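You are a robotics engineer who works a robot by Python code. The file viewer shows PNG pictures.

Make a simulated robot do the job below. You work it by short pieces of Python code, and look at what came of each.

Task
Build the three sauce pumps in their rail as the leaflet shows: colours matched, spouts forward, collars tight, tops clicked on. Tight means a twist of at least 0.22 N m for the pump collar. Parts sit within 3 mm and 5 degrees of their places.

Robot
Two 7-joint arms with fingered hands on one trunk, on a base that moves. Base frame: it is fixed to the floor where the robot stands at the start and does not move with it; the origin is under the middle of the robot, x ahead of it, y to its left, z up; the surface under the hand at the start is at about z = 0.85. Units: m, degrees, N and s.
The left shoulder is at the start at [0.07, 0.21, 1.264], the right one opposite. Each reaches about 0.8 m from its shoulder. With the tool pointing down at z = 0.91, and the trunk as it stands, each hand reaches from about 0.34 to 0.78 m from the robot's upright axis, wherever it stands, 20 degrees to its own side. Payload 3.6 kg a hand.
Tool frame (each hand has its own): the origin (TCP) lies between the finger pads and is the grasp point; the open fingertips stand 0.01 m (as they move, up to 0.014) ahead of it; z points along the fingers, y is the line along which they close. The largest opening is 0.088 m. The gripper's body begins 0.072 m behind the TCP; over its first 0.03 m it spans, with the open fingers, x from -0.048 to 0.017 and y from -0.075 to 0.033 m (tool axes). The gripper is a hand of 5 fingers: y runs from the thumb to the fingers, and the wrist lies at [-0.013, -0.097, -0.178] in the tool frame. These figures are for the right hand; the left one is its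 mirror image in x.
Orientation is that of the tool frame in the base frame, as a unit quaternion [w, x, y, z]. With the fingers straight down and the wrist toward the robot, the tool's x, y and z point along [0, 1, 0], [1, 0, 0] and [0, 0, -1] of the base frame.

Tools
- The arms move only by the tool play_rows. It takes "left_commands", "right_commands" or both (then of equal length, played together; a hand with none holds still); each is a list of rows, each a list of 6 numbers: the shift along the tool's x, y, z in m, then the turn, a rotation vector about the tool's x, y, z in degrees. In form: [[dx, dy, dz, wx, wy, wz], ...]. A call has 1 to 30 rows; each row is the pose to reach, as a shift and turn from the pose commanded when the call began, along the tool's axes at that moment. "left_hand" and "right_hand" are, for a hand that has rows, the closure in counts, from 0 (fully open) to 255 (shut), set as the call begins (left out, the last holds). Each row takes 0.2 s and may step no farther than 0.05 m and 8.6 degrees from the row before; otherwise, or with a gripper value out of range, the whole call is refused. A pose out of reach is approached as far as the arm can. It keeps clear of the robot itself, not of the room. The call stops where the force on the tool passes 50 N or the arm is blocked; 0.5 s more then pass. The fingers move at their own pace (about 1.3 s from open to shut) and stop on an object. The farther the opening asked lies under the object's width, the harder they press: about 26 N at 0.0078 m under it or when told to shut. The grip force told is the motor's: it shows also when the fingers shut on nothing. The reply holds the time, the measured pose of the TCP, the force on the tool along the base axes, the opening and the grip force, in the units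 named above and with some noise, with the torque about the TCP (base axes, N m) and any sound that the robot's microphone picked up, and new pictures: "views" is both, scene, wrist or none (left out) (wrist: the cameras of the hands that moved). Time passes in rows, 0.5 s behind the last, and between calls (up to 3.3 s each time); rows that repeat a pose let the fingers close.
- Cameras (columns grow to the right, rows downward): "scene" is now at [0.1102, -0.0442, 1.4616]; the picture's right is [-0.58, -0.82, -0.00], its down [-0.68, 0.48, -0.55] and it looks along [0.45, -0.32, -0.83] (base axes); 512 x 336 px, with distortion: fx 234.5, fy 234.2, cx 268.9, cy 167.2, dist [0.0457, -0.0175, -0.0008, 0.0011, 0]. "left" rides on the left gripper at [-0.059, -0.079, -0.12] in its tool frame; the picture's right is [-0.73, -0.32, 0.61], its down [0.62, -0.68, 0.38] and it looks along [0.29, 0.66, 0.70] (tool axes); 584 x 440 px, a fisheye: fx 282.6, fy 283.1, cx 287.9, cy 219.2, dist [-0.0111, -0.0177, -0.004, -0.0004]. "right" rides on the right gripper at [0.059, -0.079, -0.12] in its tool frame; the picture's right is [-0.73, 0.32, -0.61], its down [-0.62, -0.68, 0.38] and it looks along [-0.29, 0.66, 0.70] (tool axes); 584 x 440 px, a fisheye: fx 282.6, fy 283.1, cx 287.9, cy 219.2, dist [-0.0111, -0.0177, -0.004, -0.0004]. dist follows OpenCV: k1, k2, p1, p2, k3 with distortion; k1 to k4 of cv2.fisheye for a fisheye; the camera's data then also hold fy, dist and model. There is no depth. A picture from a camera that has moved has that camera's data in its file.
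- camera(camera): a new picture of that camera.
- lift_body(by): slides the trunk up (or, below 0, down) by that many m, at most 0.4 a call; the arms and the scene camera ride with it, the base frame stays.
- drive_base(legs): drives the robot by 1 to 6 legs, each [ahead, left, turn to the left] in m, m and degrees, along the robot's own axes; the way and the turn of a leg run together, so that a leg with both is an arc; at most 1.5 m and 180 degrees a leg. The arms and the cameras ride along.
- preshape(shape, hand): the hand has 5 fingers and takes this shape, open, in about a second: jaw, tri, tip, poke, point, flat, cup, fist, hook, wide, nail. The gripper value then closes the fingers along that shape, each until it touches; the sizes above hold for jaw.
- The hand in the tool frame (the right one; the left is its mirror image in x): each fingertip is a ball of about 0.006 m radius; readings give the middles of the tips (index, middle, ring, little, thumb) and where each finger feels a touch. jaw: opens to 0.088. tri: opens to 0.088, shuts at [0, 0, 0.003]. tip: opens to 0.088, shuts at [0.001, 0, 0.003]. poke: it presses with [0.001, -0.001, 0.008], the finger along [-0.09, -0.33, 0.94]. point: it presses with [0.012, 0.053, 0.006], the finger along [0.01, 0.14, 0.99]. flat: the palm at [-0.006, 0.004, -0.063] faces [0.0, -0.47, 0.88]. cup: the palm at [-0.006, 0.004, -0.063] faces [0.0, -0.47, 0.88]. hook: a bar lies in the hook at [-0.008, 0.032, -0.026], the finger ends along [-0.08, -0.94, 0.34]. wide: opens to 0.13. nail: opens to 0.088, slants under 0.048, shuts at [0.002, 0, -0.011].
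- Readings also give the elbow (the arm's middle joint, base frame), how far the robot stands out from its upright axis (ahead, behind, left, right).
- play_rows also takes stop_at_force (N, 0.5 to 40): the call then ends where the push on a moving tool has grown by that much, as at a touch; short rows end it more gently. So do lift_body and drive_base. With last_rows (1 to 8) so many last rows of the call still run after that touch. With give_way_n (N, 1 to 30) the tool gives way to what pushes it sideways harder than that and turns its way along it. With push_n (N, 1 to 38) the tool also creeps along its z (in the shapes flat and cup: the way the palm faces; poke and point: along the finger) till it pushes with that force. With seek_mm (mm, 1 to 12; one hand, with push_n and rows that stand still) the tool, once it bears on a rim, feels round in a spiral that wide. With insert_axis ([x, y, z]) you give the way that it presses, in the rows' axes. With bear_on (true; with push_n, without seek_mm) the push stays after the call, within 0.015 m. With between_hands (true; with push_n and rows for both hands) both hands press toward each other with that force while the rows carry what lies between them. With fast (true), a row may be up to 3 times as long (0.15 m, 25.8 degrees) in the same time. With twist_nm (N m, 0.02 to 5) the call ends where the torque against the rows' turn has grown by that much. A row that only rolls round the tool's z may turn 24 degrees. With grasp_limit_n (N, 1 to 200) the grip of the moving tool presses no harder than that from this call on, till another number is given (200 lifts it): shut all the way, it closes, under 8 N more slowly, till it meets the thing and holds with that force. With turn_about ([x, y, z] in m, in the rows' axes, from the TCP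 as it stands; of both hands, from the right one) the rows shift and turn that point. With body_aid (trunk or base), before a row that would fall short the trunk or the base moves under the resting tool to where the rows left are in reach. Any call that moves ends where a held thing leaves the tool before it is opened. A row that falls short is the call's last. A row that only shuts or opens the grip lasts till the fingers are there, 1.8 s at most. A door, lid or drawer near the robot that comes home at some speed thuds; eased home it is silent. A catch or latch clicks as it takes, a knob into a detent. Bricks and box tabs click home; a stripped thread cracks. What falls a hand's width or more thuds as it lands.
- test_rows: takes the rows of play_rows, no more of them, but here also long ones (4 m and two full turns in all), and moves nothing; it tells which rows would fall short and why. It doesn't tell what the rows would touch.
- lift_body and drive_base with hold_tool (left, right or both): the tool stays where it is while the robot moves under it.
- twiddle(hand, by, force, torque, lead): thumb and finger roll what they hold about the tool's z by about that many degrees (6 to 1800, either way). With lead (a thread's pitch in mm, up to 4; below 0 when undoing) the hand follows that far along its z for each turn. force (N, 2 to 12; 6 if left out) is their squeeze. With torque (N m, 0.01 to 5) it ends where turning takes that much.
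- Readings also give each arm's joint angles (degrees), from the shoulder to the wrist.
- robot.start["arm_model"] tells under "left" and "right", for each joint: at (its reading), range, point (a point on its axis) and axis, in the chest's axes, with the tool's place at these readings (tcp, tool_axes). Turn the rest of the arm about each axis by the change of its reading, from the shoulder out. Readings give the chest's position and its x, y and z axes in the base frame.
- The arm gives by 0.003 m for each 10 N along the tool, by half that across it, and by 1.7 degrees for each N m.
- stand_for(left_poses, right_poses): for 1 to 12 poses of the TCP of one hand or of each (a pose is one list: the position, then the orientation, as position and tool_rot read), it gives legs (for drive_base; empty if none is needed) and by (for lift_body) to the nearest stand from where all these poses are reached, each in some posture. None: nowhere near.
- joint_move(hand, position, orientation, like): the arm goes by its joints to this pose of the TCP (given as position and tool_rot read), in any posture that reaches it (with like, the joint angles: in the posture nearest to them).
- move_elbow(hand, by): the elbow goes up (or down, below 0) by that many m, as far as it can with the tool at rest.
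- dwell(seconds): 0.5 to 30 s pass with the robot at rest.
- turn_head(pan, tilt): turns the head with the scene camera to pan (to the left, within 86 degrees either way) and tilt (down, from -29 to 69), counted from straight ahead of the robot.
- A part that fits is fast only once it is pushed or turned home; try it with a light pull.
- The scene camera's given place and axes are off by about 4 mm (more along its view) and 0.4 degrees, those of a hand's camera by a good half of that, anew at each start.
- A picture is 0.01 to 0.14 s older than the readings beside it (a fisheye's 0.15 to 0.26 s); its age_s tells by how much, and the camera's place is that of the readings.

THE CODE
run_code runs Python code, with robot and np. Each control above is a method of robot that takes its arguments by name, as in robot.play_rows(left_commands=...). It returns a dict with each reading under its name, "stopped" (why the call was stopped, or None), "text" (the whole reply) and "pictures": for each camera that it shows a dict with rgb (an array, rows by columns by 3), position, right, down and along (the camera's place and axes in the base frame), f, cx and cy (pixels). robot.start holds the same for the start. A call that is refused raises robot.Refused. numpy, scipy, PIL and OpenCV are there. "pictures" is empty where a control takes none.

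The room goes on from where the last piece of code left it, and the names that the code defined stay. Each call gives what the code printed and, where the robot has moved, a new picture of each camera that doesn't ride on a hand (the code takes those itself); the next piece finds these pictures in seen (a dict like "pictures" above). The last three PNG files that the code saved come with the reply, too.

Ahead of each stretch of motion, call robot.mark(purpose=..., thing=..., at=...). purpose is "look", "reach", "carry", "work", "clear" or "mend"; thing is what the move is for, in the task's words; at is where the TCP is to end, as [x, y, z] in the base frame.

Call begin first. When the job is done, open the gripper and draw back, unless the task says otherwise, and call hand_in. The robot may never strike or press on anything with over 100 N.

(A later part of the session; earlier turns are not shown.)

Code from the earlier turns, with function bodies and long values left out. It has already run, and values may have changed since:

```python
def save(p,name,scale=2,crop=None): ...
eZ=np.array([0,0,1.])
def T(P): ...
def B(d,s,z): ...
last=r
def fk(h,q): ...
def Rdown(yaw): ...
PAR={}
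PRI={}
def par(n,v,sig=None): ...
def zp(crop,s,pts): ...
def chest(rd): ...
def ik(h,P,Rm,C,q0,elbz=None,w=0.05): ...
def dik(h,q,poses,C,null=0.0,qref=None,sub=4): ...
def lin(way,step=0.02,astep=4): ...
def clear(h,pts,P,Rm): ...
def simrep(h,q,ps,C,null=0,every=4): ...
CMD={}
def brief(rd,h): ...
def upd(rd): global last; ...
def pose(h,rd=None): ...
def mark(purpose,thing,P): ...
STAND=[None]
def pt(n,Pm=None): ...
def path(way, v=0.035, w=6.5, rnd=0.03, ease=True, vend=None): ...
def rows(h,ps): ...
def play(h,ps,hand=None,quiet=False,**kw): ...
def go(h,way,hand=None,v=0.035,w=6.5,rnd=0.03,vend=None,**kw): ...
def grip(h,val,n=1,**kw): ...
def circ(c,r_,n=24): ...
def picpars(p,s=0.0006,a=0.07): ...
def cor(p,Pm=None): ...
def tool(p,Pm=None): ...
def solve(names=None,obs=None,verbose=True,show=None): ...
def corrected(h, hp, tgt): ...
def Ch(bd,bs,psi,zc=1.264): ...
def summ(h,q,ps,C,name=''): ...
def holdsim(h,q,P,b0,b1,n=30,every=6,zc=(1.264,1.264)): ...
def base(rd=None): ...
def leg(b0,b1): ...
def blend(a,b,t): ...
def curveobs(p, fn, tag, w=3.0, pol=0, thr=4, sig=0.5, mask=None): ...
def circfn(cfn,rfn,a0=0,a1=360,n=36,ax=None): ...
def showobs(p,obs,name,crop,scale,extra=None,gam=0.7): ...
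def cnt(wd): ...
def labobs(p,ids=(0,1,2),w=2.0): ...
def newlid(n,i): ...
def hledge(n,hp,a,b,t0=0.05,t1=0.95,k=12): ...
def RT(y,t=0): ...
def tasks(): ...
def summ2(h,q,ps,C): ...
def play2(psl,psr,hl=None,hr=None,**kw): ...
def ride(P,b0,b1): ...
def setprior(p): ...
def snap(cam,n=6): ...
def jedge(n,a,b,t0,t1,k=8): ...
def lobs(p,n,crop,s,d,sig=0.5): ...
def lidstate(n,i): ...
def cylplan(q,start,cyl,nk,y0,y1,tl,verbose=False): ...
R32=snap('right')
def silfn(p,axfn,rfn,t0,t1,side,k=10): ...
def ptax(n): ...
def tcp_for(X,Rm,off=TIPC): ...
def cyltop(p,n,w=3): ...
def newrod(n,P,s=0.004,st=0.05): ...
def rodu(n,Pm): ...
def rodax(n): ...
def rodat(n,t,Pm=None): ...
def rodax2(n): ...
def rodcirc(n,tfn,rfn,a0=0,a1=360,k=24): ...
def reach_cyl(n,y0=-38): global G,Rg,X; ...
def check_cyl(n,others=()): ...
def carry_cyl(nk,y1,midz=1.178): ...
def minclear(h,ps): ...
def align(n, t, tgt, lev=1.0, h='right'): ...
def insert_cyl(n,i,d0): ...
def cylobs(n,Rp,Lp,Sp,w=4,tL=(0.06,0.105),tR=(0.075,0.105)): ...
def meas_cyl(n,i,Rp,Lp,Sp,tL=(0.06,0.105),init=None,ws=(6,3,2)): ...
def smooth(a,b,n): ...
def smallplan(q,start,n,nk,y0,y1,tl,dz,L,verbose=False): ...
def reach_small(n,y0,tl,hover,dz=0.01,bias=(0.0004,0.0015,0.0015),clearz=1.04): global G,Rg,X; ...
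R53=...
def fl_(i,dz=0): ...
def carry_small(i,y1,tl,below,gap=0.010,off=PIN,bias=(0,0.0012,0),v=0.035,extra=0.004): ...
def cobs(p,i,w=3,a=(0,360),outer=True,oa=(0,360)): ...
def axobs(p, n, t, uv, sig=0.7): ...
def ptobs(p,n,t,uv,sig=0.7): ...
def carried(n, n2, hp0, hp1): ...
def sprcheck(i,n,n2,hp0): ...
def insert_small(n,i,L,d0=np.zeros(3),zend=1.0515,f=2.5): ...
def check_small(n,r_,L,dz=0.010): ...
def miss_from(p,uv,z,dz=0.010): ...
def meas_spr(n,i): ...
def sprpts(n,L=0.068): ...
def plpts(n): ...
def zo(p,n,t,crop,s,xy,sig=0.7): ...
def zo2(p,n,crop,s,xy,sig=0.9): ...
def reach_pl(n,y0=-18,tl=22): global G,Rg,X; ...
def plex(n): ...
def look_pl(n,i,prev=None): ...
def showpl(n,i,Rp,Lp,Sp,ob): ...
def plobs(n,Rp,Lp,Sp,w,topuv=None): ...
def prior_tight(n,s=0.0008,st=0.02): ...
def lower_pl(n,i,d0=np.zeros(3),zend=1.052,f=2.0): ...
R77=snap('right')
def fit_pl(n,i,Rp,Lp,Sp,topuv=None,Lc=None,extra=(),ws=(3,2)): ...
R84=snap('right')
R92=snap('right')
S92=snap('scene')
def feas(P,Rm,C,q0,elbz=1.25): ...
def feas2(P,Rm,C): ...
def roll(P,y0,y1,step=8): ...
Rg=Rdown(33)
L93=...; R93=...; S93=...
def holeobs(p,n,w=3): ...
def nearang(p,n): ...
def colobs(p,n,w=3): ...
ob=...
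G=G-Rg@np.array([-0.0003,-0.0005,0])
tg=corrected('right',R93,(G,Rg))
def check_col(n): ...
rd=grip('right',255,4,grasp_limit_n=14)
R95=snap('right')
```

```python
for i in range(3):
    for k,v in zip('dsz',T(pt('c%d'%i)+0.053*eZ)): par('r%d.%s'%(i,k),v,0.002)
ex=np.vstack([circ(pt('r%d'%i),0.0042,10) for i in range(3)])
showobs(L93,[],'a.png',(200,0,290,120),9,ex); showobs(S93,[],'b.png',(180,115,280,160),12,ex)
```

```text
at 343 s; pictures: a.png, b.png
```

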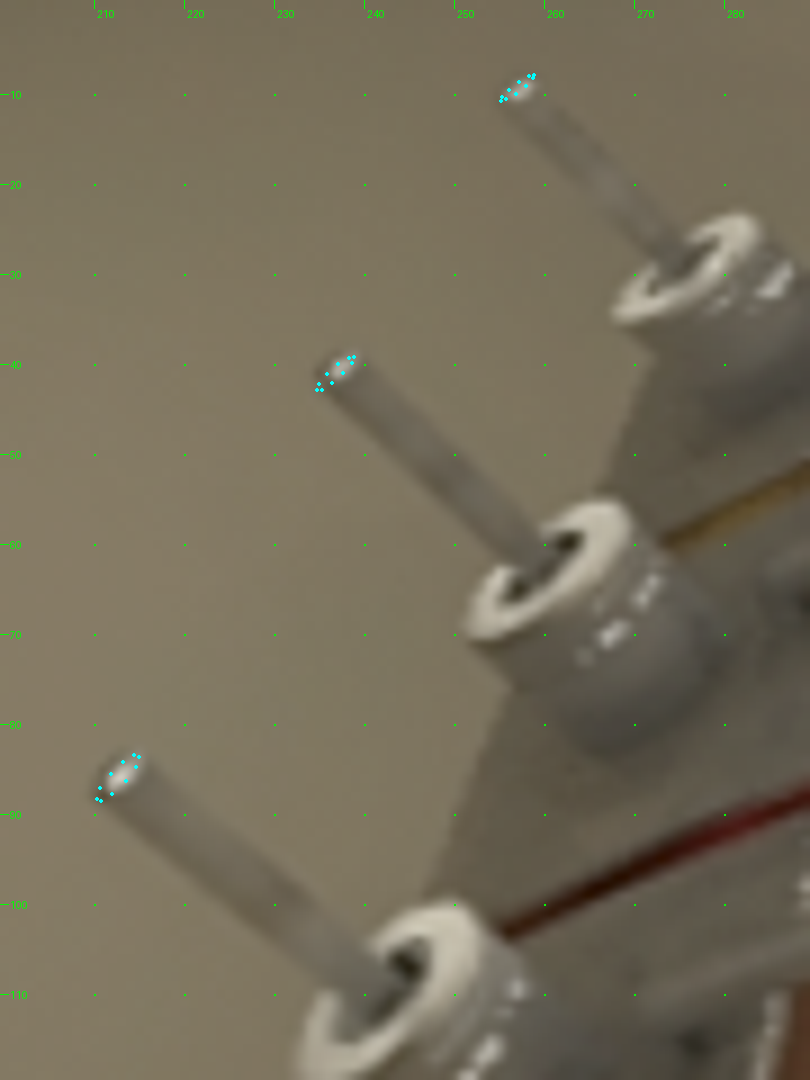

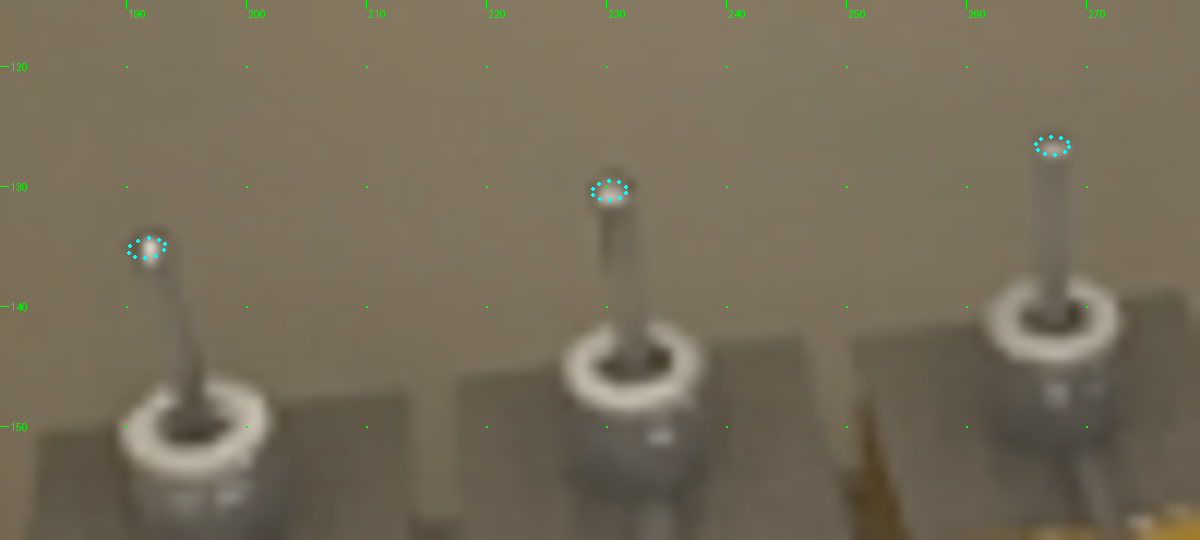

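```python
ob=[]
for i,(p,uv) in enumerate(((R77,(277.6,260.6)),(R84,(274.9,264.6)),(R92,(275.3,261.7)))):
    ob+=cobs(p,i,3,oa=(30,170))[-1:]+[(p,lambda Pm,i=i:pt('r%d'%i,Pm),np.array([uv]),None,0.7,'tip')]
for i,(a,b) in enumerate((((119,777),(150,247)),((339,370),(611,190)),((519,90),(1053,146)))):
    ob+=[(L93,lambda Pm,i=i:pt('r%d'%i,Pm),np.array(zp((200,0),9,[a])),None,0.5,'tipL'),(S93,lambda Pm,i=i:pt('r%d'%i,Pm),np.array(zp((180,115),12,[b])),None,0.4,'tipS')]
    ob+=cobs(L93,i,1.5,oa=(20,200))[-1:]+cobs(S93,i,1.2,oa=(60,300))[-1:]
ob+=labobs(L93)+labobs(S93)
solve(['r%d.%s'%(i,k) for i in range(3) for k in 'dsz']+sum([picpars(p) for p in(R77,R84,R92,L93,S93)],[]),ob)
for i in range(3): print(T(pt('r%d'%i)-pt('c%d'%i)))
COFF=np.array([-0.0003,-0.0014,-0.0035])
def carry_col(i,y1,pre_off=(-0.055,-0.03),gap=0.006,bias=(0,0,0),lift=0.10):
    P,Rm=CMD['right']; Rn=Rdown(y1); top=pt('r%d'%i)+(gap+0.0175)*eZ-Rn@COFF+B(*bias); pre=top+B(*pre_off,0.003); m=P+(pre-P)*0.35; m[2]=1.09
    ps=path([(P,Rm),(P+0.015*eZ,Rm)],v=0.008,vend=0.008)
    return ps+path([(P+0.015*eZ,Rm),(P+lift*eZ,Rm),(m,blend((P,Rm),(top,Rn),0.35)[1]),(pre,blend((P,Rm),(top,Rn),0.9)[1]),(top,Rn)],v=0.035,w=6.5,rnd=0.03,vend=0.004)
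ps=carry_col(0,55); q=simrep('right',np.array(last['right_joint angles']),ps,chest(last),every=2); mc=minclear('right',ps); print(mc)
print(robot.test_rows(right_commands=rows('right',ps[::2]+[ps[-1]]+[(ps[-1][0]-0.075*eZ,Rdown(y)) for y in(55,35,15,-5,-15,-25)]))['text'])
```

```text
R_174:c0out=0.25 R_174:tip=0.27 R_189:c1out=0.31 R_189:tip=0.20 R_204:c2out=0.34 R_204:tip=0.12 L_209:tipL=0.24 S_208:tipS=0.08 L_209:c0out=0.43 S_208:c0out=0.29 L_209:tipL=0.29 S_208:tipS=0.15 L_209:c1out=0.54 S_208:c1out=0.24 L_209:tipL=0.13 S_208:tipS=0.07 L_209:c2out=0.62 S_208:c2out=0.27 L_209:lab0=0.16 L_209:lab1=0.16 L_209:lab2=0.40 S_208:lab0=0.12 S_208:lab1=0.15 S_208:lab2=0.34
r0.d=0.7244(0.6); r0.s=0.0396(0.3); r0.z=1.0918(0.6); r1.d=0.7355(0.6); r1.s=-0.0699(0.4); r1.z=1.0914(0.7); r2.d=0.7399(0.6); r2.s=-0.1792(0.4); r2.z=1.0920(0.8)
[ 0.001  -0.0002  0.0533]
[ 0.0003 -0.0009  0.0535]
[0.0002 0.0001 0.0531]
[ 0.526 -0.436  0.873] [ 40.  91. -83.  96. 109. -12. -29.] 0.0 [ 0.25 -0.56  1.25] {'shelf': (0.226, 'fore'), 'leaf': (0.115, 'cam'), 'wall': (0.277, 'fing')}
[ 0.526 -0.436  0.885] [ 41.  92. -82.  98. 107. -13. -27.] 0.0 [ 0.24 -0.57  1.26] {'shelf': (0.221, 'fore'), 'leaf': (0.113, 'cam'), 'wall': (0.277, 'fing')}
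[ 0.526 -0.436  0.929] [ 43.  97. -79. 103. 104. -19. -22.] 0.0 [ 0.22 -0.57  1.28] {'shelf': (0.2, 'fore'), 'leaf': (0.11, 'cam'), 'wall': (0.277, 'fing')}
[ 0.533 -0.414  0.986] [ 46. 101. -71. 109.  98. -28. -14.] 0.0 [ 0.21 -0.57  1.29] {'shelf': (0.148, 'wrist'), 'leaf': (0.091, 'cam'), 'wall': (0.271, 'fing')}
[ 0.55  -0.362  1.027] [ 49.  96. -63. 112.  90. -39.  -3.] 0.0 [ 0.23 -0.57  1.28] {'shelf': (0.103, 'wrist'), 'leaf': (0.054, 'cam'), 'wall': (0.254, 'fing')}
[ 0.567 -0.309  1.067] [ 54.  87. -56. 112.  85. -51.   4.] 0.0 [ 0.27 -0.55  1.26] {'shelf': (0.059, 'wrist'), 'leaf': (0.059, 'cam'), 'wall': (0.238, 'fing')}
[ 0.586 -0.25   1.092] [ 59.  75. -53. 110.  80. -62.   8.] 0.0 [ 0.31 -0.52  1.23] {'shelf': (0.031, 'wrist'), 'leaf': (0.085, 'cam'), 'wall': (0.22, 'fing')}
[ 0.607 -0.185  1.098] [ 64.  62. -54. 104.  75. -68.  11.] 0.0 [ 0.36 -0.48  1.21] {'shelf': (0.025, 'wrist'), 'leaf': (0.098, 'fore'), 'wall': (0.199, 'fing')}
[ 0.628 -0.12   1.104] [ 69.  50. -57.  96.  71. -71.  10.] 0.0 [ 0.4  -0.42  1.2 ] {'shelf': (0.02, 'wrist'), 'leaf': (0.074, 'fore'), 'wall': (0.179, 'fing')}
[ 0.649 -0.055  1.109] [ 73.  38. -59.  84.  69. -72.   8.] 0.0 [ 0.42 -0.36  1.2 ] {'shelf': (0.018, 'wrist'), 'leaf': (0.052, 'fore'), 'wall': (0.159, 'fing')}
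[0.673 0.007 1.114] [ 78.  25. -61.  67.  68. -70.   1.] 0.0 [ 0.44 -0.29  1.22] {'shelf': (0.025, 'wrist'), 'leaf': (0.042, 'upper'), 'wall': (0.136, 'fing')}
[0.716 0.036 1.112] [ 83.  11. -60.  39.  72. -66. -15.] 0.0 [ 0.43 -0.22  1.24] {'shelf': (0.027, 'wrist'), 'leaf': (0.069, 'upper'), 'wall': (0.093, 'fing')}
[0.725 0.041 1.112] [ 85.   7. -59.  29.  73. -65. -21.] 0.0 [ 0.43 -0.19  1.25] {'shelf': (0.027, 'wrist'), 'leaf': (0.08, 'upper'), 'wall': (0.085, 'fing')}
(0.018, np.float64(8.245149493688149e-05), np.float64(9.413930879032463))
right hand would fall short: row 19 (row 19: the arm is stretched; short by 0.002 m and 5.0 degrees; no clear posture reaches the last pose from here; it does with the base 0.1 m ahead and 0.0 to the left; it does with the tool turned by [20.0, -22.0, 0.0] degrees about the base axes; with body_aid the robot looks for a place from which the rows are in reach)
right fingertips at the last pose, as now bent (base frame): [[0.705, -0.259, 1.034], [0.692, -0.269, 1.034], [0.663, -0.256, 1.089], [0.656, -0.262, 1.093], [0.664, -0.225, 1.034]]
at 343 s; pictures: scene
```

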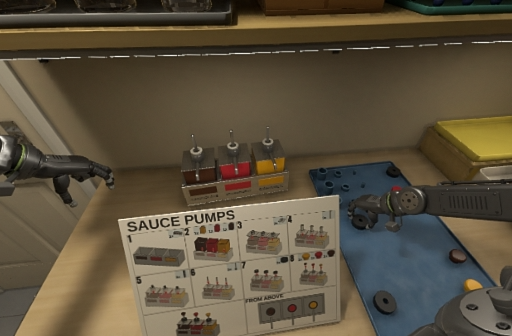

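```python
def yawrange(bs,i,zc=1.264):
    C=Ch(*bs,zc); P=pt('c%d'%i).copy(); P[2]=1.036
    q,e,pts=ik('right',P,Rdown(45),C,np.array([75,40,-70,60,75,-58,0.]),1.22); res=[]
    for ys in(np.arange(45,130,5),np.arange(45,-50,-5)):
        o=dik('right',q,[(P,Rdown(y)) for y in ys],C); lim=None
        for y,x in zip(ys,o):
            cl=clear('right',x[2],P,Rdown(y)); Q=x[0]
            why='err' if x[1]>0.001 else 'q2' if Q[1]<3 else 'q4' if Q[3]<32 else 'q6' if abs(Q[5])>76 else 'clr' if min(v[0] for v in cl.values())<0.02 else None
            if why: lim=(int(y),why); break
        res.append(lim)
    return res
for bs in((0.0015,-0.0996,18),(0.0015,-0.08,30),(0.0015,-0.05,30),(0.0015,-0.1,38),(0.0015,-0.12,30),(0.0015,-0.18,25),(0.03,-0.08,30)):
    print(bs,[yawrange(bs,i) for i in range(3)])
```

```text
(0.0015, -0.0996, 18) [[(55, 'q4'), (-10, 'q2')], [(70, 'q4'), (-20, 'q6')], [(75, 'q4'), (-25, 'q6')]]
(0.0015, -0.08, 30) [[(90, 'q4'), (-5, 'q6')], [(90, 'q6'), (-10, 'q6')], [(85, 'q6'), (-20, 'q6')]]
(0.0015, -0.05, 30) [[(95, 'q4'), (-5, 'q6')], [(90, 'q6'), (-10, 'q6')], [(80, 'q6'), (-20, 'q6')]]
(0.0015, -0.1, 38) [[(100, 'q4'), (0, 'q6')], [(95, 'q6'), (-5, 'q6')], [(85, 'q6'), (-15, 'q6')]]
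(0.0015, -0.12, 30) [[(80, 'q4'), (-10, 'q6')], [(90, 'q4'), (-10, 'q6')], [(85, 'q6'), (-15, 'q6')]]
(0.0015, -0.18, 25) [[(45, 'q4'), (45, 'q4')], [(75, 'q4'), (-15, 'q6')], [(85, 'q4'), (-15, 'q6')]]
(0.03, -0.08, 30) [[(105, 'q4'), (0, 'q6')], [(100, 'q6'), (-5, 'q6')], [(90, 'q6'), (-15, 'q6')]]
at 343 s; pictures: none, as the robot has not moved
```

```python
P,Rm=CMD['right']; b0=base(); bD=np.array([0.0015,-0.08,30.]); C=chest(last); q0=np.array(last['right_joint angles'])
W=(B(0.55,-0.41,1.09),Rdown(42))
ps1=path([(P,Rm),(P+0.015*eZ,Rm)],v=0.008,vend=0.008)+path([(P+0.015*eZ,Rm),(P+0.08*eZ,Rm),W],v=0.035,w=6.5,rnd=0.03)
q=summ('right',q0,ps1,C,'lift')
for t in(0.25,0.5,0.75,1.0):
    b=b0+(bD-b0)*t; Wr=ride(W,b0,b); Cb=Ch(*b); p_,R_,pts,_=fk('right',q); pts=(Cb[1]@pts.T).T+Cb[0]; print(T(Wr[0]).round(3),clear('right',pts,*Wr))
def to_rod(start,i,y1,pre_off=(-0.055,-0.03),gap=0.006,bias=(0,0,0),off=COFF,hh=0.0175):
    P,Rm=start; Rn=Rdown(y1); top=pt('r%d'%i)+(gap+hh)*eZ-Rn@off+B(*bias); pre=top+B(*pre_off,0.003)
    return path([(P,Rm),(pre,blend((P,Rm),(top,Rn),0.85)[1]),(top,Rn)],v=0.035,w=6.5,rnd=0.03,vend=0.004)
ps2=to_rod(Wr,0,80); q=simrep('right',q,ps2,Ch(*bD),every=2)
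low=ps2[-1][0].copy(); low[2]=1.036; CD=Ch(*bD)
q=summ('right',q,lin([ps2[-1],(low,Rdown(80))]),CD,'down')
for k in range(2): q=summ('right',q,roll(low,80,-3),CD,'turn'); q=summ('right',q,roll(low,-3,85),CD,'back')
holdsim('left',np.array(last['left_joint angles']),CMD['left'],b0,bD,every=10); print(leg(b0,bD))
```

```text
lift err 0.0 minmargin [106.  45.  64.  37.  54.  32. 143.] elb 96 {'shelf': (0.042, 'wrist'), 'leaf': (0.108, 'cam'), 'wall': (0.255, 'fing')} end [ 54. 101. -60. 105. 110. -49. -24.] [ 0.21 -0.57  1.3 ]
[ 0.565 -0.376  1.09 ] {'shelf': (0.035, 'wrist'), 'leaf': (0.119, 'cam'), 'wall': (0.241, 'fing')}
[ 0.579 -0.341  1.09 ] {'shelf': (0.033, 'wrist'), 'leaf': (0.103, 'cam'), 'wall': (0.228, 'fing')}
[ 0.592 -0.306  1.09 ] {'shelf': (0.033, 'wrist'), 'leaf': (0.094, 'cam'), 'wall': (0.216, 'fing')}
[ 0.603 -0.27   1.09 ] {'shelf': (0.033, 'wrist'), 'leaf': (0.093, 'cam'), 'wall': (0.207, 'fing')}
[ 0.606 -0.254  1.091] [ 54.  98. -58. 105. 107. -51. -23.] 0.0 [ 0.31 -0.5   1.29] {'shelf': (0.032, 'wrist'), 'leaf': (0.096, 'cam'), 'wall': (0.204, 'fing')}
[ 0.621 -0.193  1.097] [ 56.  87. -53. 102. 100. -58. -18.] 0.0 [ 0.36 -0.47  1.26] {'shelf': (0.027, 'wrist'), 'leaf': (0.11, 'cam'), 'wall': (0.191, 'fing')}
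[ 0.637 -0.125  1.103] [ 61.  73. -52.  97.  93. -66. -16.] 0.0 [ 0.4  -0.42  1.23] {'shelf': (0.029, 'wrist'), 'leaf': (0.094, 'fore'), 'wall': (0.178, 'fing')}
[ 0.653 -0.058  1.109] [ 67.  59. -53.  88.  89. -71. -18.] 0.0 [ 0.44 -0.36  1.21] {'shelf': (0.031, 'wrist'), 'leaf': (0.06, 'upper'), 'wall': (0.165, 'fing')}
[0.672 0.007 1.114] [ 73.  46. -55.  74.  87. -74. -24.] 0.0 [ 0.46 -0.29  1.21] {'shelf': (0.025, 'wrist'), 'leaf': (0.041, 'upper'), 'wall': (0.148, 'hand')}
[0.716 0.036 1.112] [ 79.  34. -56.  49.  88. -76. -40.] 0.0 [ 0.47 -0.22  1.23] {'shelf': (0.027, 'wrist'), 'leaf': (0.06, 'upper'), 'wall': (0.105, 'wrist')}
[0.724 0.041 1.112] [ 81.  31. -56.  42.  88. -76. -44.] 0.0 [ 0.47 -0.21  1.24] {'shelf': (0.027, 'wrist'), 'leaf': (0.067, 'upper'), 'wall': (0.095, 'wrist')}
down err 0.0 minmargin [ 91.  53.  91.  39.  76.   7. 124.] elb 41 {'shelf': (0.046, 'wrist'), 'leaf': (0.032, 'upper'), 'wall': (0.095, 'wrist')} end [ 73.  30. -56.  41.  88. -69. -48.] [ 0.47 -0.21  1.2 ]
turn err 0.0 minmargin [ 97.  54.  79.  47.  80.   1. 106.] elb 49 {'shelf': (0.098, 'wrist'), 'leaf': (0.022, 'upper'), 'wall': (0.078, 'fing')} end [ 73.  31. -68.  67.  38. -80.  66.] [ 0.47 -0.21  1.19]
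back err 0.0 minmargin [ 94.  51.  79.  33.  72.   5. 113.] elb 35 {'shelf': (0.097, 'fore'), 'leaf': (0.023, 'upper'), 'wall': (0.078, 'fing')} end [ 76.  28. -58.  35.  92. -71. -57.] [ 0.47 -0.19  1.21]
turn err 0.0 minmargin [ 95.  55.  75.  47.  77.   2. 104.] elb 49 {'shelf': (0.098, 'wrist'), 'leaf': (0.028, 'upper'), 'wall': (0.078, 'fing')} end [ 75.  32. -72.  67.  41. -79.  68.] [ 0.47 -0.21  1.2 ]
back err 0.0 minmargin [ 93.  51.  75.  33.  69.   7. 111.] elb 35 {'shelf': (0.095, 'fore'), 'leaf': (0.032, 'upper'), 'wall': (0.078, 'fing')} end [ 77.  28. -61.  35.  95. -70. -57.] [ 0.47 -0.19  1.21]
left [ 91.  29. -94.  61. 119. -60. -47.] 0.0 [0.203 0.349 1.265] {'shelf': (0.054, 'wrist'), 'leaf': (0.13, 'cam'), 'wall': (0.26, 'fing')}
left [ 90.  21. -93.  55. 120. -61. -49.] 0.0 [0.203 0.339 1.264] {'shelf': (0.054, 'wrist'), 'leaf': (0.13, 'cam'), 'wall': (0.26, 'fing')}
left [ 90.  13. -93.  48. 120. -63. -52.] 0.0 [0.203 0.324 1.262] {'shelf': (0.054, 'wrist'), 'leaf': (0.13, 'cam'), 'wall': (0.26, 'fing')}
[0.007949308204479541, 0.01787039457275027, 12.000000000000002]
at 343 s; pictures: none, as the robot has not moved
```

```python
qa=summ('right',q0,ps1,C,'lift')
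for zc in(1.30,1.32):
    CD=Ch(*bD,zc); print('zc',zc)
    # trunk raised first, with the collar riding up
    dz=zc-1.264; W2=(W[0]-dz*eZ,W[1]); p1=path([(P,Rm),(P+0.06*eZ,Rm),W2],v=0.035,w=6.5,rnd=0.03); q=summ('right',q0,p1,C,'lift')
    q=summ('right',q,ps2,CD,'to rod'); q=summ('right',q,lin([ps2[-1],(low,Rdown(80))]),CD,'down')
    for k in range(2): q=summ('right',q,roll(low,80,-5),CD,'turn'); q=summ('right',q,roll(low,-5,82),CD,'back')
print('elbow'); CD=Ch(*bD); q=summ('right',qa,ps2,CD,'to rod'); q=summ('right',q,lin([ps2[-1],(low,Rdown(80))]),CD,'down')
q,e,pts=ik('right',low,Rdown(80),CD,q,1.26,0.5); print(q.round(0),T(pts[3]))
for k in range(2): q=summ('right',q,roll(low,80,-10),CD,'turn'); q=summ('right',q,roll(low,-10,85),CD,'back')
q=summ('right',q,lin([(low,Rdown(85)),(low+0.075*eZ,Rdown(85))]),CD,'up')
```

```text
lift err 0.0 minmargin [106.  45.  64.  37.  54.  32. 143.] elb 96 {'shelf': (0.042, 'wrist'), 'leaf': (0.108, 'cam'), 'wall': (0.255, 'fing')} end [ 54. 101. -60. 105. 110. -49. -24.] [ 0.21 -0.57  1.3 ]
zc 1.3
lift err 0.0 minmargin [107.  47.  65.  39.  55.  38. 145.] elb 98 {'shelf': (0.076, 'wrist'), 'leaf': (0.106, 'cam'), 'wall': (0.255, 'fing')} end [ 53. 100. -64. 105. 109. -43. -26.] [ 0.21 -0.57  1.29]
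to rod err 0.0 minmargin [ 92.  49.  84.  39.  57.   9. 127.] elb 43 {'shelf': (0.025, 'wrist'), 'leaf': (0.068, 'upper'), 'wall': (0.095, 'wrist')} end [ 78.  31. -59.  43.  90. -72. -45.] [ 0.47 -0.21  1.26]
down err 0.0 minmargin [ 94.  52.  88.  36.  73.  11. 120.] elb 38 {'shelf': (0.046, 'wrist'), 'leaf': (0.055, 'upper'), 'wall': (0.095, 'wrist')} end [ 71.  29. -58.  38.  91. -65. -52.] [ 0.47 -0.2   1.23]
turn err 0.0 minmargin [ 99.  53.  75.  44.  77.   4. 101.] elb 46 {'shelf': (0.09, 'fore'), 'leaf': (0.047, 'upper'), 'wall': (0.078, 'fing')} end [ 71.  30. -72.  65.  37. -77.  71.] [ 0.46 -0.21  1.22]
back err 0.0 minmargin [ 97.  51.  76.  33.  69.   9. 108.] elb 35 {'shelf': (0.081, 'fore'), 'leaf': (0.048, 'upper'), 'wall': (0.078, 'fing')} end [ 73.  28. -62.  35.  95. -66. -55.] [ 0.47 -0.19  1.23]
turn err 0.0 minmargin [ 96.  54.  71.  44.  74.   6. 100.] elb 46 {'shelf': (0.084, 'fore'), 'leaf': (0.053, 'upper'), 'wall': (0.078, 'fing')} end [ 74.  31. -76.  65.  40. -75.  72.] [ 0.47 -0.21  1.23]
back err 0.0 minmargin [ 96.  52.  71.  33.  66.  10. 107.] elb 35 {'shelf': (0.078, 'fore'), 'leaf': (0.058, 'upper'), 'wall': (0.078, 'fing')} end [ 74.  29. -65.  35.  98. -65. -55.] [ 0.47 -0.2   1.23]
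zc 1.32
lift err 0.0 minmargin [107.  48.  65.  39.  55.  41. 145.] elb 98 {'shelf': (0.095, 'wrist'), 'leaf': (0.105, 'cam'), 'wall': (0.255, 'fing')} end [ 52.  99. -67. 104. 109. -40. -27.] [ 0.22 -0.57  1.29]
to rod err 0.0 minmargin [ 94.  50.  82.  40.  58.  12. 125.] elb 42 {'shelf': (0.025, 'wrist'), 'leaf': (0.082, 'upper'), 'wall': (0.095, 'wrist')} end [ 76.  31. -60.  42.  92. -69. -47.] [ 0.47 -0.21  1.27]
down err 0.0 minmargin [ 95.  51.  87.  33.  71.  13. 118.] elb 35 {'shelf': (0.044, 'fore'), 'leaf': (0.068, 'upper'), 'wall': (0.095, 'wrist')} end [ 70.  28. -60.  35.  93. -63. -54.] [ 0.46 -0.19  1.24]
turn err 0.0 minmargin [100.  53.  73.  42.  75.   7. 100.] elb 44 {'shelf': (0.079, 'fore'), 'leaf': (0.061, 'upper'), 'wall': (0.078, 'fing')} end [ 70.  30. -74.  63.  37. -74.  72.] [ 0.46 -0.2   1.23]
back err 0.0 minmargin [ 98.  50.  73.  30.  67.  11. 107.] elb 32 {'shelf': (0.07, 'fore'), 'leaf': (0.062, 'upper'), 'wall': (0.078, 'fing')} end [ 72.  27. -63.  32.  97. -64. -58.] [ 0.46 -0.19  1.25]
turn err 0.0 minmargin [97. 53. 68. 42. 72.  9. 98.] elb 44 {'shelf': (0.071, 'fore'), 'leaf': (0.067, 'upper'), 'wall': (0.078, 'fing')} end [ 73.  30. -79.  63.  41. -72.  74.] [ 0.47 -0.21  1.24]
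back err 0.0 minmargin [ 97.  50.  68.  30.  64.  13. 105.] elb 32 {'shelf': (0.067, 'fore'), 'leaf': (0.072, 'upper'), 'wall': (0.078, 'fing')} end [ 73.  27. -67.  32. 100. -63. -58.] [ 0.46 -0.19  1.25]
elbow
to rod err 0.0 minmargin [ 89.  49.  89.  39.  57.   5. 128.] elb 42 {'shelf': (0.025, 'wrist'), 'leaf': (0.041, 'upper'), 'wall': (0.095, 'wrist')} end [ 81.  31. -56.  42.  88. -76. -44.] [ 0.47 -0.21  1.24]
down err 0.0 minmargin [ 91.  53.  91.  39.  76.   7. 124.] elb 41 {'shelf': (0.046, 'wrist'), 'leaf': (0.032, 'upper'), 'wall': (0.095, 'wrist')} end [ 73.  30. -56.  41.  88. -69. -48.] [ 0.47 -0.21  1.2 ]
[  91.   32. -107.   41.  133.  -54.  -54.] [ 0.475  -0.2101  1.26  ]
turn err 0.0 minmargin [58. 41.  1. 47. 34. 31. 82.] elb 49 {'shelf': (-0.002, 'fore'), 'leaf': (0.1, 'upper'), 'wall': (0.078, 'fing')} end [ 110.   18. -146.   65.   90.  -50.   90.] [ 0.46 -0.15  1.35]
back err 0.0 minmargin [59. 44.  1. 33. 33. 20. 87.] elb 35 {'shelf': (-0.001, 'fore'), 'leaf': (0.08, 'upper'), 'wall': (0.078, 'fing')} end [  88.   30. -101.   35.  131.  -61.  -61.] [ 0.47 -0.2   1.25]
turn err 0.0 minmargin [58. 41.  1. 47. 39. 31. 82.] elb 49 {'shelf': (-0.003, 'fore'), 'leaf': (0.094, 'upper'), 'wall': (0.078, 'fing')} end [ 110.   18. -146.   65.   91.  -50.   90.] [ 0.46 -0.15  1.35]
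back err 0.0 minmargin [58. 43.  1. 33. 33. 20. 87.] elb 35 {'shelf': (-0.001, 'fore'), 'leaf': (0.08, 'upper'), 'wall': (0.078, 'fing')} end [  88.   30. -101.   35.  131.  -61.  -61.] [ 0.47 -0.2   1.25]
up err 0.0 minmargin [ 74.  53.  46.  34.  33.  15. 112.] elb 36 {'shelf': (0.02, 'fore'), 'leaf': (0.09, 'upper'), 'wall': (0.087, 'wrist')} end [  96.   30. -101.   36.  130.  -66.  -57.] [ 0.47 -0.2   1.29]
at 343 s; pictures: none, as the robot has not moved
```

```python
ps_=robot.camera(camera='scene')['pictures']['scene']; save(ps_,'a.png',2)
pl=robot.camera(camera='left')['pictures']['left']; save(pl,'b.png',2)
pr=robot.camera(camera='right')['pictures']['right']; save(pr,'c.png',2)
print(base(), CMD['right'], COFF)
bC=base(); bD=np.array([0.0015,-0.08,30.])
for zc in (1.264,1.30,1.32):
    print(zc,[yawrange(bD,i,zc) for i in range(3)],[yawrange(bC,i,zc) for i in range(3)])
```

```text
[ 0.0015 -0.0995 18.    ] (array([ 0.3139, -0.6065,  0.8702]), array([[-0.1796,  0.9837, -0.0021],
       [ 0.9837,  0.1796, -0.003 ],
       [-0.0025, -0.0026, -1.    ]])) [-0.0003 -0.0014 -0.0035]
1.264 [[(90, 'q4'), (-5, 'q6')], [(90, 'q6'), (-10, 'q6')], [(85, 'q6'), (-20, 'q6')]] [[(55, 'q4'), (-10, 'q2')], [(70, 'q4'), (-20, 'q6')], [(75, 'q4'), (-25, 'q6')]]
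1.3 [[(85, 'q4'), (-5, 'q6')], [(90, 'q6'), (-10, 'q6')], [(85, 'q6'), (-15, 'q6')]] [[(50, 'q4'), (0, 'q2')], [(70, 'q4'), (-20, 'q6')], [(70, 'q4'), (-20, 'q6')]]
1.32 [[(85, 'q4'), (-5, 'q6')], [(90, 'q4'), (-10, 'q6')], [(80, 'q6'), (-15, 'q6')]] [[(45, 'q4'), (45, 'q4')], [(65, 'q4'), (-20, 'q6')], [(70, 'q4'), (-20, 'q6')]]
at 343 s; pictures: a.png, b.png, c.png
```

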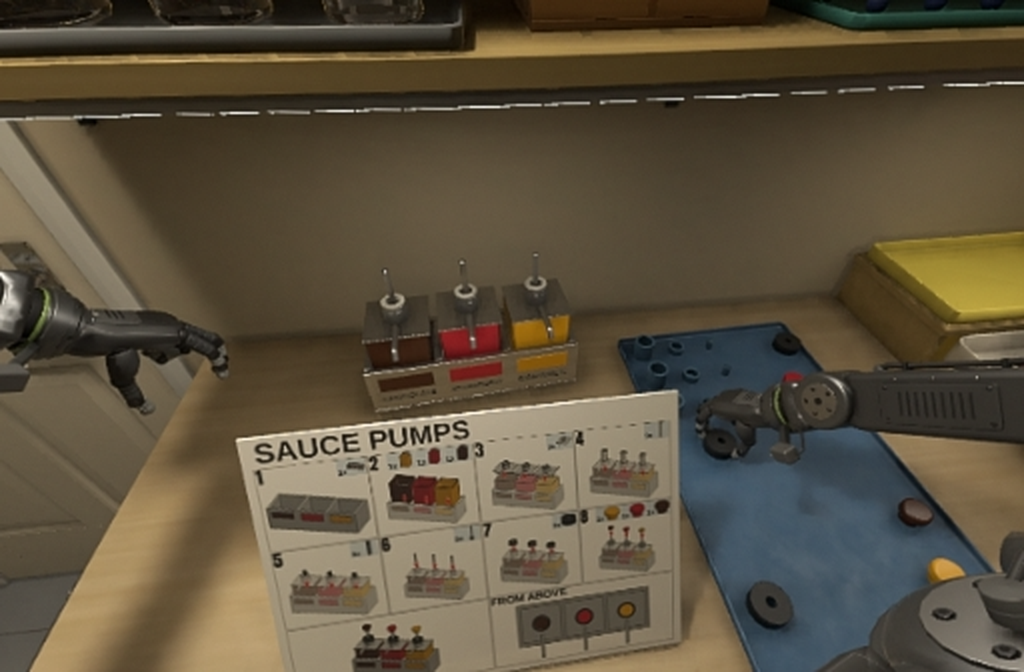

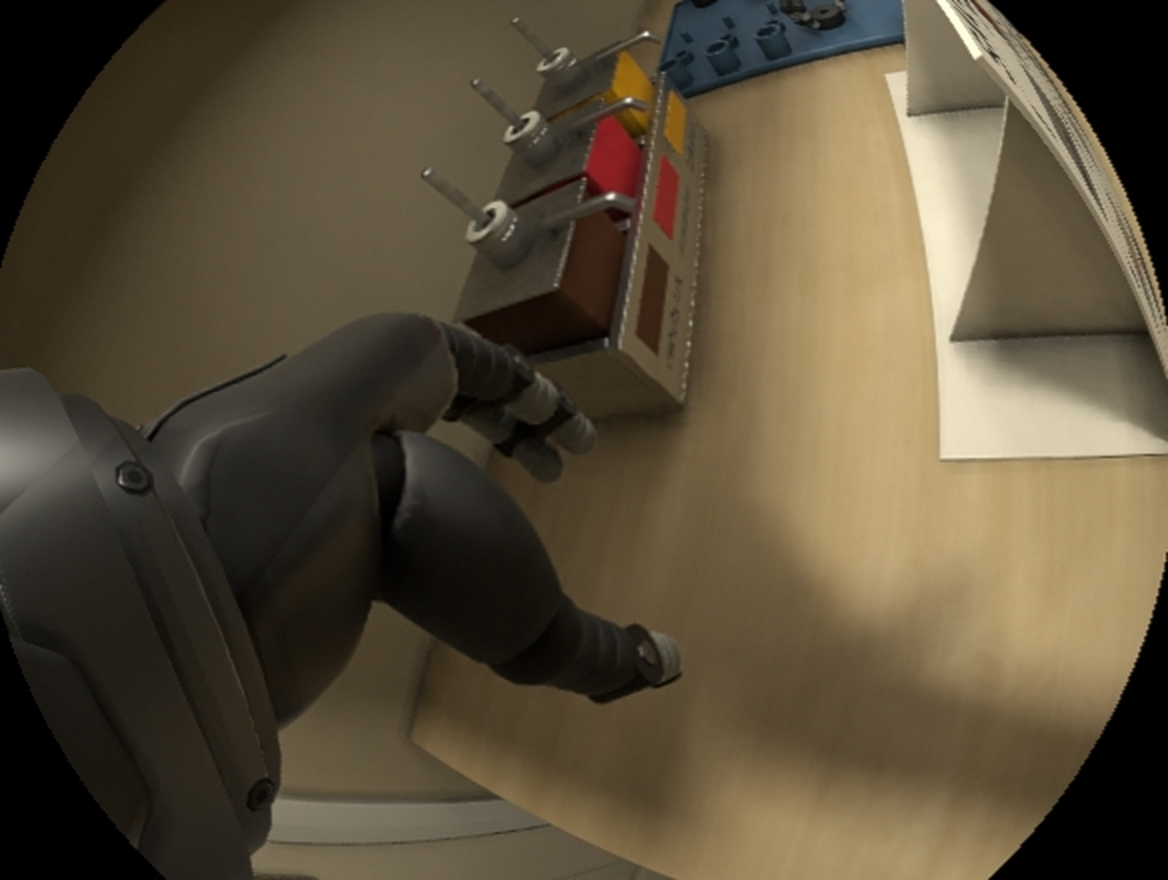

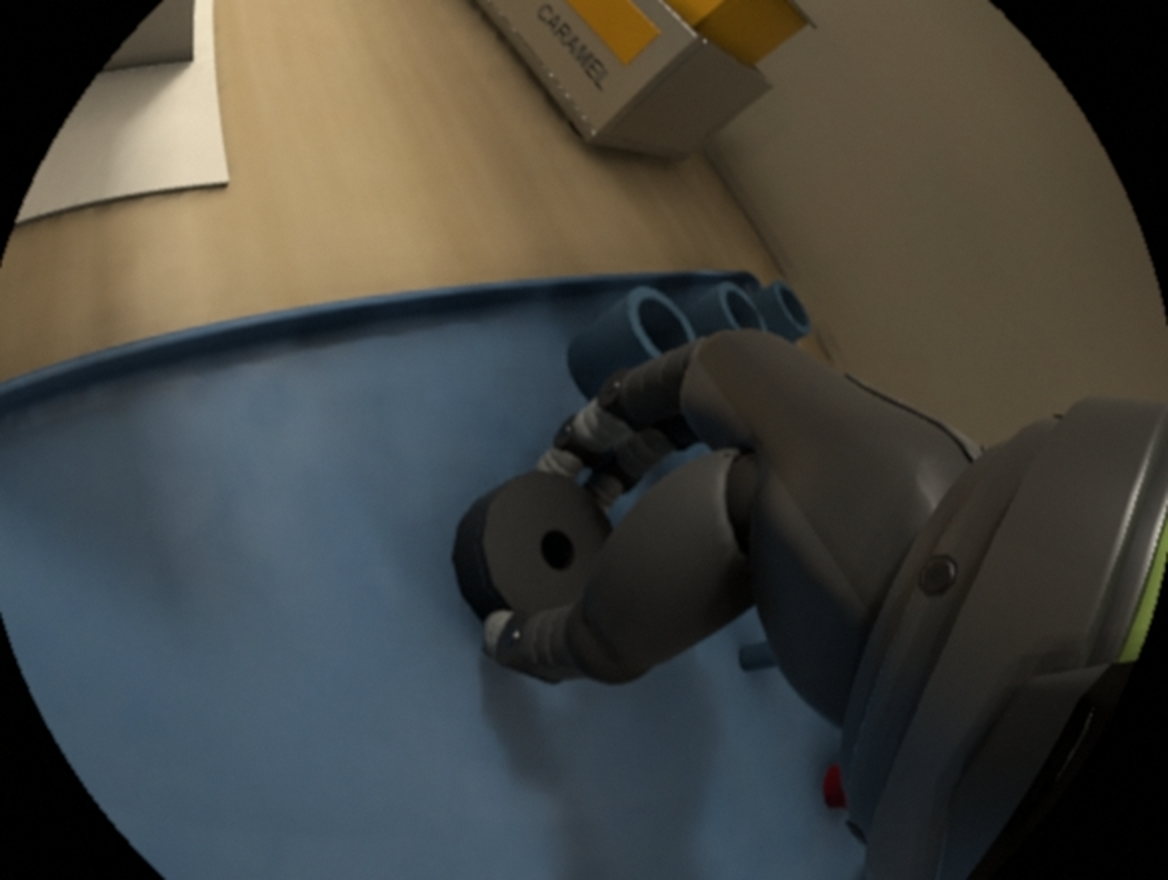

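```python
q0=np.array(last['right_joint angles']); qL=np.array(last['left_joint angles'])
P0,R0c=CMD['right']
for zc in (1.264,1.30,1.32):
    dz=zc-1.264
    W=(B(0.55,-0.41,1.09-dz),Rdown(42))
    ps=path([(P0,R0c),(P0+0.015*eZ,R0c)],v=0.008,vend=0.008)+path([(P0+0.015*eZ,R0c),(P0+0.1*eZ,R0c),W],v=0.035)
    q=summ('right',q0,ps,chest(last),'lift')
    W2=ride((W[0]+dz*eZ,W[1]),bC,bD); print('W2',T(W2[0]))
    C=Ch(*bD,zc)
    ps=to_rod(W2,0,80); q=summ('right',q,ps,C,'torod')
    Pd=ps[-1][0].copy(); Pd[2]=1.036
    q=summ('right',q,lin([ps[-1],(Pd,Rdown(80))]),C,'down')
    q=summ('right',q,roll(Pd,80,-5),C,'roll')
    q=summ('right',q,roll(Pd,-5,80),C,'rollback')
    holdsim('left',qL,CMD['left'],bC,bD,every=15,zc=(1.264,zc))
```

```text
lift err 0.0 minmargin [106.  44.  64.  37.  54.  32. 143.] elb 96 {'shelf': (0.042, 'wrist'), 'leaf': (0.109, 'cam'), 'wall': (0.255, 'fing')} end [ 54. 101. -60. 105. 110. -49. -24.] [ 0.21 -0.57  1.3 ]
W2 [ 0.6026 -0.2697  1.09  ]
torod err 0.0 minmargin [ 89.  49.  89.  39.  57.   5. 128.] elb 42 {'shelf': (0.025, 'wrist'), 'leaf': (0.041, 'upper'), 'wall': (0.095, 'wrist')} end [ 81.  30. -56.  42.  88. -76. -44.] [ 0.47 -0.21  1.24]
down err 0.0 minmargin [ 91.  53.  91.  39.  76.   7. 124.] elb 41 {'shelf': (0.046, 'wrist'), 'leaf': (0.031, 'upper'), 'wall': (0.095, 'wrist')} end [ 73.  30. -56.  41.  88. -69. -48.] [ 0.47 -0.21  1.2 ]
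roll err 0.0 minmargin [90. 55. 66. 47. 80.  4. 99.] elb 49 {'shelf': (0.091, 'fore'), 'leaf': (0.022, 'upper'), 'wall': (0.078, 'fing')} end [ 80.  32. -81.  67.  46. -77.  73.] [ 0.47 -0.21  1.22]
rollback err 0.0 minmargin [ 91.  55.  66.  39.  65.   8. 106.] elb 41 {'shelf': (0.091, 'fore'), 'leaf': (0.044, 'upper'), 'wall': (0.078, 'fing')} end [ 77.  32. -69.  41.  99. -65. -48.] [ 0.47 -0.21  1.22]
left [ 90.  25. -94.  58. 119. -61. -48.] 0.0 [0.203 0.344 1.264] {'shelf': (0.054, 'wrist'), 'leaf': (0.13, 'cam'), 'wall': (0.26, 'fing')}
left [ 90.  13. -93.  48. 120. -63. -52.] 0.0 [0.203 0.324 1.262] {'shelf': (0.054, 'wrist'), 'leaf': (0.13, 'cam'), 'wall': (0.26, 'fing')}
lift err 0.0 minmargin [106.  45.  64.  38.  55.  38. 143.] elb 96 {'shelf': (0.076, 'wrist'), 'leaf': (0.109, 'cam'), 'wall': (0.255, 'fing')} end [ 53. 100. -64. 105. 109. -43. -26.] [ 0.21 -0.57  1.29]
W2 [ 0.6026 -0.2697  1.09  ]
torod err 0.0 minmargin [ 92.  49.  84.  39.  57.   9. 127.] elb 43 {'shelf': (0.025, 'wrist'), 'leaf': (0.067, 'upper'), 'wall': (0.095, 'wrist')} end [ 78.  31. -58.  43.  90. -72. -45.] [ 0.47 -0.21  1.26]
down err 0.0 minmargin [ 94.  52.  89.  36.  73.  11. 120.] elb 38 {'shelf': (0.046, 'wrist'), 'leaf': (0.054, 'upper'), 'wall': (0.095, 'wrist')} end [ 71.  29. -58.  38.  91. -65. -52.] [ 0.46 -0.2   1.23]
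roll err 0.0 minmargin [ 99.  53.  76.  44.  77.   4. 102.] elb 46 {'shelf': (0.09, 'fore'), 'leaf': (0.046, 'upper'), 'wall': (0.078, 'fing')} end [ 71.  30. -71.  65.  37. -77.  70.] [ 0.46 -0.21  1.22]
rollback err 0.0 minmargin [ 98.  52.  76.  36.  70.   9. 108.] elb 38 {'shelf': (0.083, 'fore'), 'leaf': (0.047, 'upper'), 'wall': (0.078, 'fing')} end [ 72.  29. -61.  38.  94. -64. -52.] [ 0.47 -0.2   1.23]
left [ 89.  25. -94.  58. 119. -59. -49.] 0.0 [0.204 0.344 1.273] {'shelf': (0.054, 'wrist'), 'leaf': (0.13, 'cam'), 'wall': (0.26, 'fing')}
left [ 86.  12. -93.  46. 120. -60. -54.] 0.0 [0.204 0.322 1.279] {'shelf': (0.054, 'wrist'), 'leaf': (0.13, 'cam'), 'wall': (0.26, 'fing')}
lift err 0.0 minmargin [106.  46.  64.  38.  55.  41. 143.] elb 96 {'shelf': (0.095, 'wrist'), 'leaf': (0.107, 'cam'), 'wall': (0.255, 'fing')} end [ 52.  99. -66. 104. 109. -40. -27.] [ 0.22 -0.57  1.29]
W2 [ 0.6026 -0.2697  1.09  ]
torod err 0.0 minmargin [ 94.  50.  82.  40.  58.  11. 125.] elb 42 {'shelf': (0.025, 'wrist'), 'leaf': (0.082, 'upper'), 'wall': (0.095, 'wrist')} end [ 76.  31. -60.  42.  91. -70. -47.] [ 0.47 -0.21  1.27]
down err 0.0 minmargin [ 95.  51.  87.  33.  72.  13. 118.] elb 35 {'shelf': (0.044, 'fore'), 'leaf': (0.068, 'upper'), 'wall': (0.095, 'wrist')} end [ 70.  28. -59.  35.  92. -63. -54.] [ 0.46 -0.19  1.24]
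roll err 0.0 minmargin [100.  53.  74.  42.  75.   7. 100.] elb 44 {'shelf': (0.079, 'fore'), 'leaf': (0.06, 'upper'), 'wall': (0.078, 'fing')} end [ 70.  30. -73.  63.  37. -74.  72.] [ 0.46 -0.2   1.23]
rollback err 0.0 minmargin [ 99.  51.  74.  33.  68.  11. 107.] elb 35 {'shelf': (0.072, 'fore'), 'leaf': (0.062, 'upper'), 'wall': (0.078, 'fing')} end [ 71.  28. -63.  35.  96. -62. -54.] [ 0.46 -0.2   1.24]
left [ 88.  25. -94.  57. 119. -58. -50.] 0.0 [0.204 0.343 1.278] {'shelf': (0.054, 'wrist'), 'leaf': (0.13, 'cam'), 'wall': (0.26, 'fing')}
left [ 84.  11. -93.  45. 120. -59. -55.] 0.0 [0.205 0.319 1.288] {'shelf': (0.054, 'wrist'), 'leaf': (0.13, 'cam'), 'wall': (0.26, 'fing')}
at 343 s; pictures: none, as the robot has not moved
```

```python
dz=0.04
W=(B(0.55,-0.41,1.09-dz),Rdown(42))
P0,R0c=CMD['right']
tgt=to_rod(ride((W[0]+dz*eZ,W[1]),bC,bD),0,80)[-1][0]
mark('carry','first pump collar to the chocolate pump',tgt)
ps=path([(P0,R0c),(P0+0.015*eZ,R0c)],v=0.008,vend=0.008)+path([(P0+0.015*eZ,R0c),(P0+0.1*eZ,R0c),W],v=0.035)
rd=play('right',ps)
if not rd['stopped'] and 'right_touch' in rd:
    rd=upd(robot.lift_body(by=dz,hold_tool='left')); brief(rd,'right'); brief(rd,'left')
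    print(base())
```

```text
t=345.3 stop=None right pos=[ 0.5485 -0.4103  1.0485] y=[ 0.745  0.667 -0.   ] z=[ 0.002 -0.002 -1.   ] F=[ 0.1 -0.2 -0.6] M=[ 0.01 -0.01  0.  ] w=0.0373 ff=13.6
   q [55.5, 100.2, -67.1, 106.0, 107.6, -42.8, -25.2] elbow [ 0.212 -0.574  1.287] chest [-0.0358 -0.0946  1.2634] {'shelf': (0.08, 'wrist'), 'leaf': (0.115, 'cam'), 'wall': (0.257, 'fing')}
    {'right_touch': [[0.0059, 0.0201, 0.0032], [-0.0077, 0.02, 0.0032], None, None, [-0.0003, -0.0239, 0.0023]], "right joints allow a turn about the tool's z of": [70.0, -50.0]}
   meas-cmd [-0.0015 -0.0003 -0.0015] [-0.14 -0.09 -0.2 ]
t=346.8 stop=None right pos=[ 0.5494 -0.4103  1.0871] y=[ 0.745  0.667 -0.   ] z=[ 0.002 -0.002 -1.   ] F=[-0.2 -0.8  0.4] M=[-0.    0.01 -0.02] w=0.0374 ff=14.1
   q [56.7, 100.1, -68.2, 105.9, 107.4, -42.9, -25.2] elbow [ 0.211 -0.578  1.329] chest [-0.034  -0.0941  1.3042] {'shelf': (0.043, 'wrist'), 'leaf': (0.136, 'cam'), 'wall': (0.256, 'fing')}
    {'right_touch': [[0.0058, 0.0202, 0.0024], [-0.008, 0.0197, 0.0028], None, None, [0.0006, -0.0242, 0.0021]]}
t=346.8 stop=None left pos=[0.547  0.2431 1.0734] y=[ 0.654 -0.757  0.   ] z=[-0.007 -0.007 -1.   ] F=[ 0.7  0.9 -0.4] M=[ 0.    0.02 -0.02] w=0.0606 ff=0.0
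   q [86.9, 37.3, -94.7, 66.8, 117.3, -55.2, -47.5] elbow [0.201 0.357 1.287] chest [-0.034  -0.0941  1.3042] {'shelf': (0.055, 'wrist'), 'leaf': (0.127, 'cam'), 'wall': (0.26, 'fing')}
    {'right_touch': [[0.0058, 0.0202, 0.0024], [-0.008, 0.0197, 0.0028], None, None, [0.0006, -0.0242, 0.0021]]}
[ 0.0015 -0.0995 18.    ]
at 347 s; pictures: scene
```

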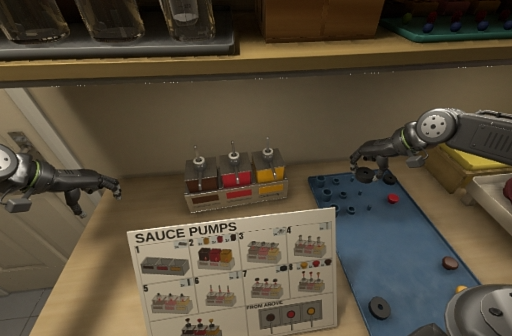

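```python
CMD['right']=(CMD['right'][0]+dz*eZ,CMD['right'][1])
b0=base(); L_=leg(b0,bD); print(L_)
rd=upd(robot.drive_base(legs=[L_],hold_tool='left')); brief(rd,'right'); brief(rd,'left'); print(base())
CMD['right']=ride(CMD['right'],b0,base()); print(T(CMD['right'][0]), T(pose('right')[0]), T(CMD['right'][1][:,1]))
print('left',T(CMD['left'][0]),T(pose('left')[0]))
print([k for k in PAR if k.startswith('st')],[ (k,round(PAR[k],4),PRI[k]) for k in PAR if k.startswith('stC')])
```

```text
[0.007949308204479541, 0.01787039457275027, 12.000000000000002]
t=349.1 stop=None right pos=[ 0.6016 -0.2692  1.0891] y=[ 0.589  0.808 -0.001] z=[ 0.002 -0.002 -1.   ] F=[-0.4  0.2 -0.8] M=[ 0.    0.02 -0.02] w=0.0374 ff=14.6
   q [56.8, 100.3, -68.1, 106.1, 107.4, -43.0, -25.1] elbow [ 0.307 -0.504  1.329] chest [-0.0274 -0.0766  1.304 ] {'shelf': (0.032, 'wrist'), 'leaf': (0.091, 'cam'), 'wall': (0.208, 'fing')}
    {'right_touch': [[0.0055, 0.0197, 0.0023], [-0.0066, 0.0199, 0.0023], None, None, [-0.0001, -0.0241, 0.0021]]}
t=349.1 stop=None left pos=[0.5454 0.245  1.0728] y=[ 0.659 -0.753  0.   ] z=[-0.007 -0.007 -1.   ] F=[ 0.4 -0.4  0. ] M=[0.03 0.01 0.  ] w=0.0606 ff=0.2
   q [85.4, 13.5, -91.6, 48.9, 117.4, -59.8, -52.4] elbow [0.197 0.325 1.281] chest [-0.0274 -0.0766  1.304 ] {'shelf': (0.055, 'wrist'), 'leaf': (0.128, 'hand'), 'wall': (0.262, 'fing')}
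    {'right_touch': [[0.0055, 0.0197, 0.0023], [-0.0066, 0.0199, 0.0023], None, None, [-0.0001, -0.0241, 0.0021]]}
[-0.0003 -0.0809 30.    ]
[ 0.6007 -0.2705  1.09  ] [ 0.6016 -0.2692  1.0891] [0.5878 0.809  0.    ]
left [0.5478 0.2451 1.0745] [0.5454 0.245  1.0728]
['stB.x', 'stB.y', 'stB.a', 'stC.x', 'stC.y', 'stC.a'] [('stC.x', 0.0004, (0.0, 0.003)), ('stC.y', 0.0003, (0.0, 0.003)), ('stC.a', -0.0001, (0.0, 0.004))]
at 349 s; pictures: scene
```

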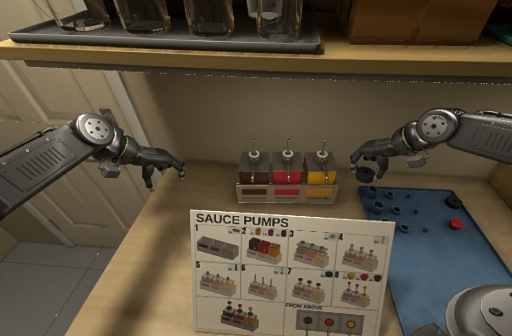

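```python
STAND[0]='stD'
par('stD.x',0,0.002); par('stD.y',0,0.002); par('stD.a',0,0.003)
p=snap('right'); P,Rm=tool(p)
def newcol(n,P,s=0.003):
    for k,v in zip('dsz',T(P)): par(n+'.'+k,v,s)
    return [n+'.'+k for k in 'dsz']
ns=newcol('hA',P+Rm@COFF)
for w in(4,2.5):
    ob=[o for o in colobs(p,'hA',w) if len(o[2])]; solve(ns,ob,verbose=(w<3))
print('collar top in tool',(Rm.T@(pt('hA')-P)).round(4)); showobs(p,ob,'a.png',(200,200,350,360),6)
save(p,'b.png',2)
ps=to_rod(CMD['right'],0,80); print(len(ps),minclear('right',ps)); print(robot.test_rows(right_commands=rows('right',ps))['text'][:400])
```

```text
R_212:hAhole=0.23 R_212:hAfar=0.81 R_212:hAnear=0.55 R_212:hAbot=0.42
hA.d=0.6021(0.3); hA.s=-0.2713(0.2); hA.z=1.0934(0.5)
collar top in tool [-0.001  -0.0016 -0.0039]
12 (0.025, np.float64(4.089426642700573e-05), np.float64(10.676280795424589))
every row is in reach
right fingertips at the last pose, as now bent (base frame): [[0.691, -0.221, 1.108], [0.703, -0.228, 1.108], [0.7, -0.259, 1.166], [0.708, -0.264, 1.171], [0.669, -0.267, 1.108]]
at 349 s; pictures: scene, a.png, b.png
```

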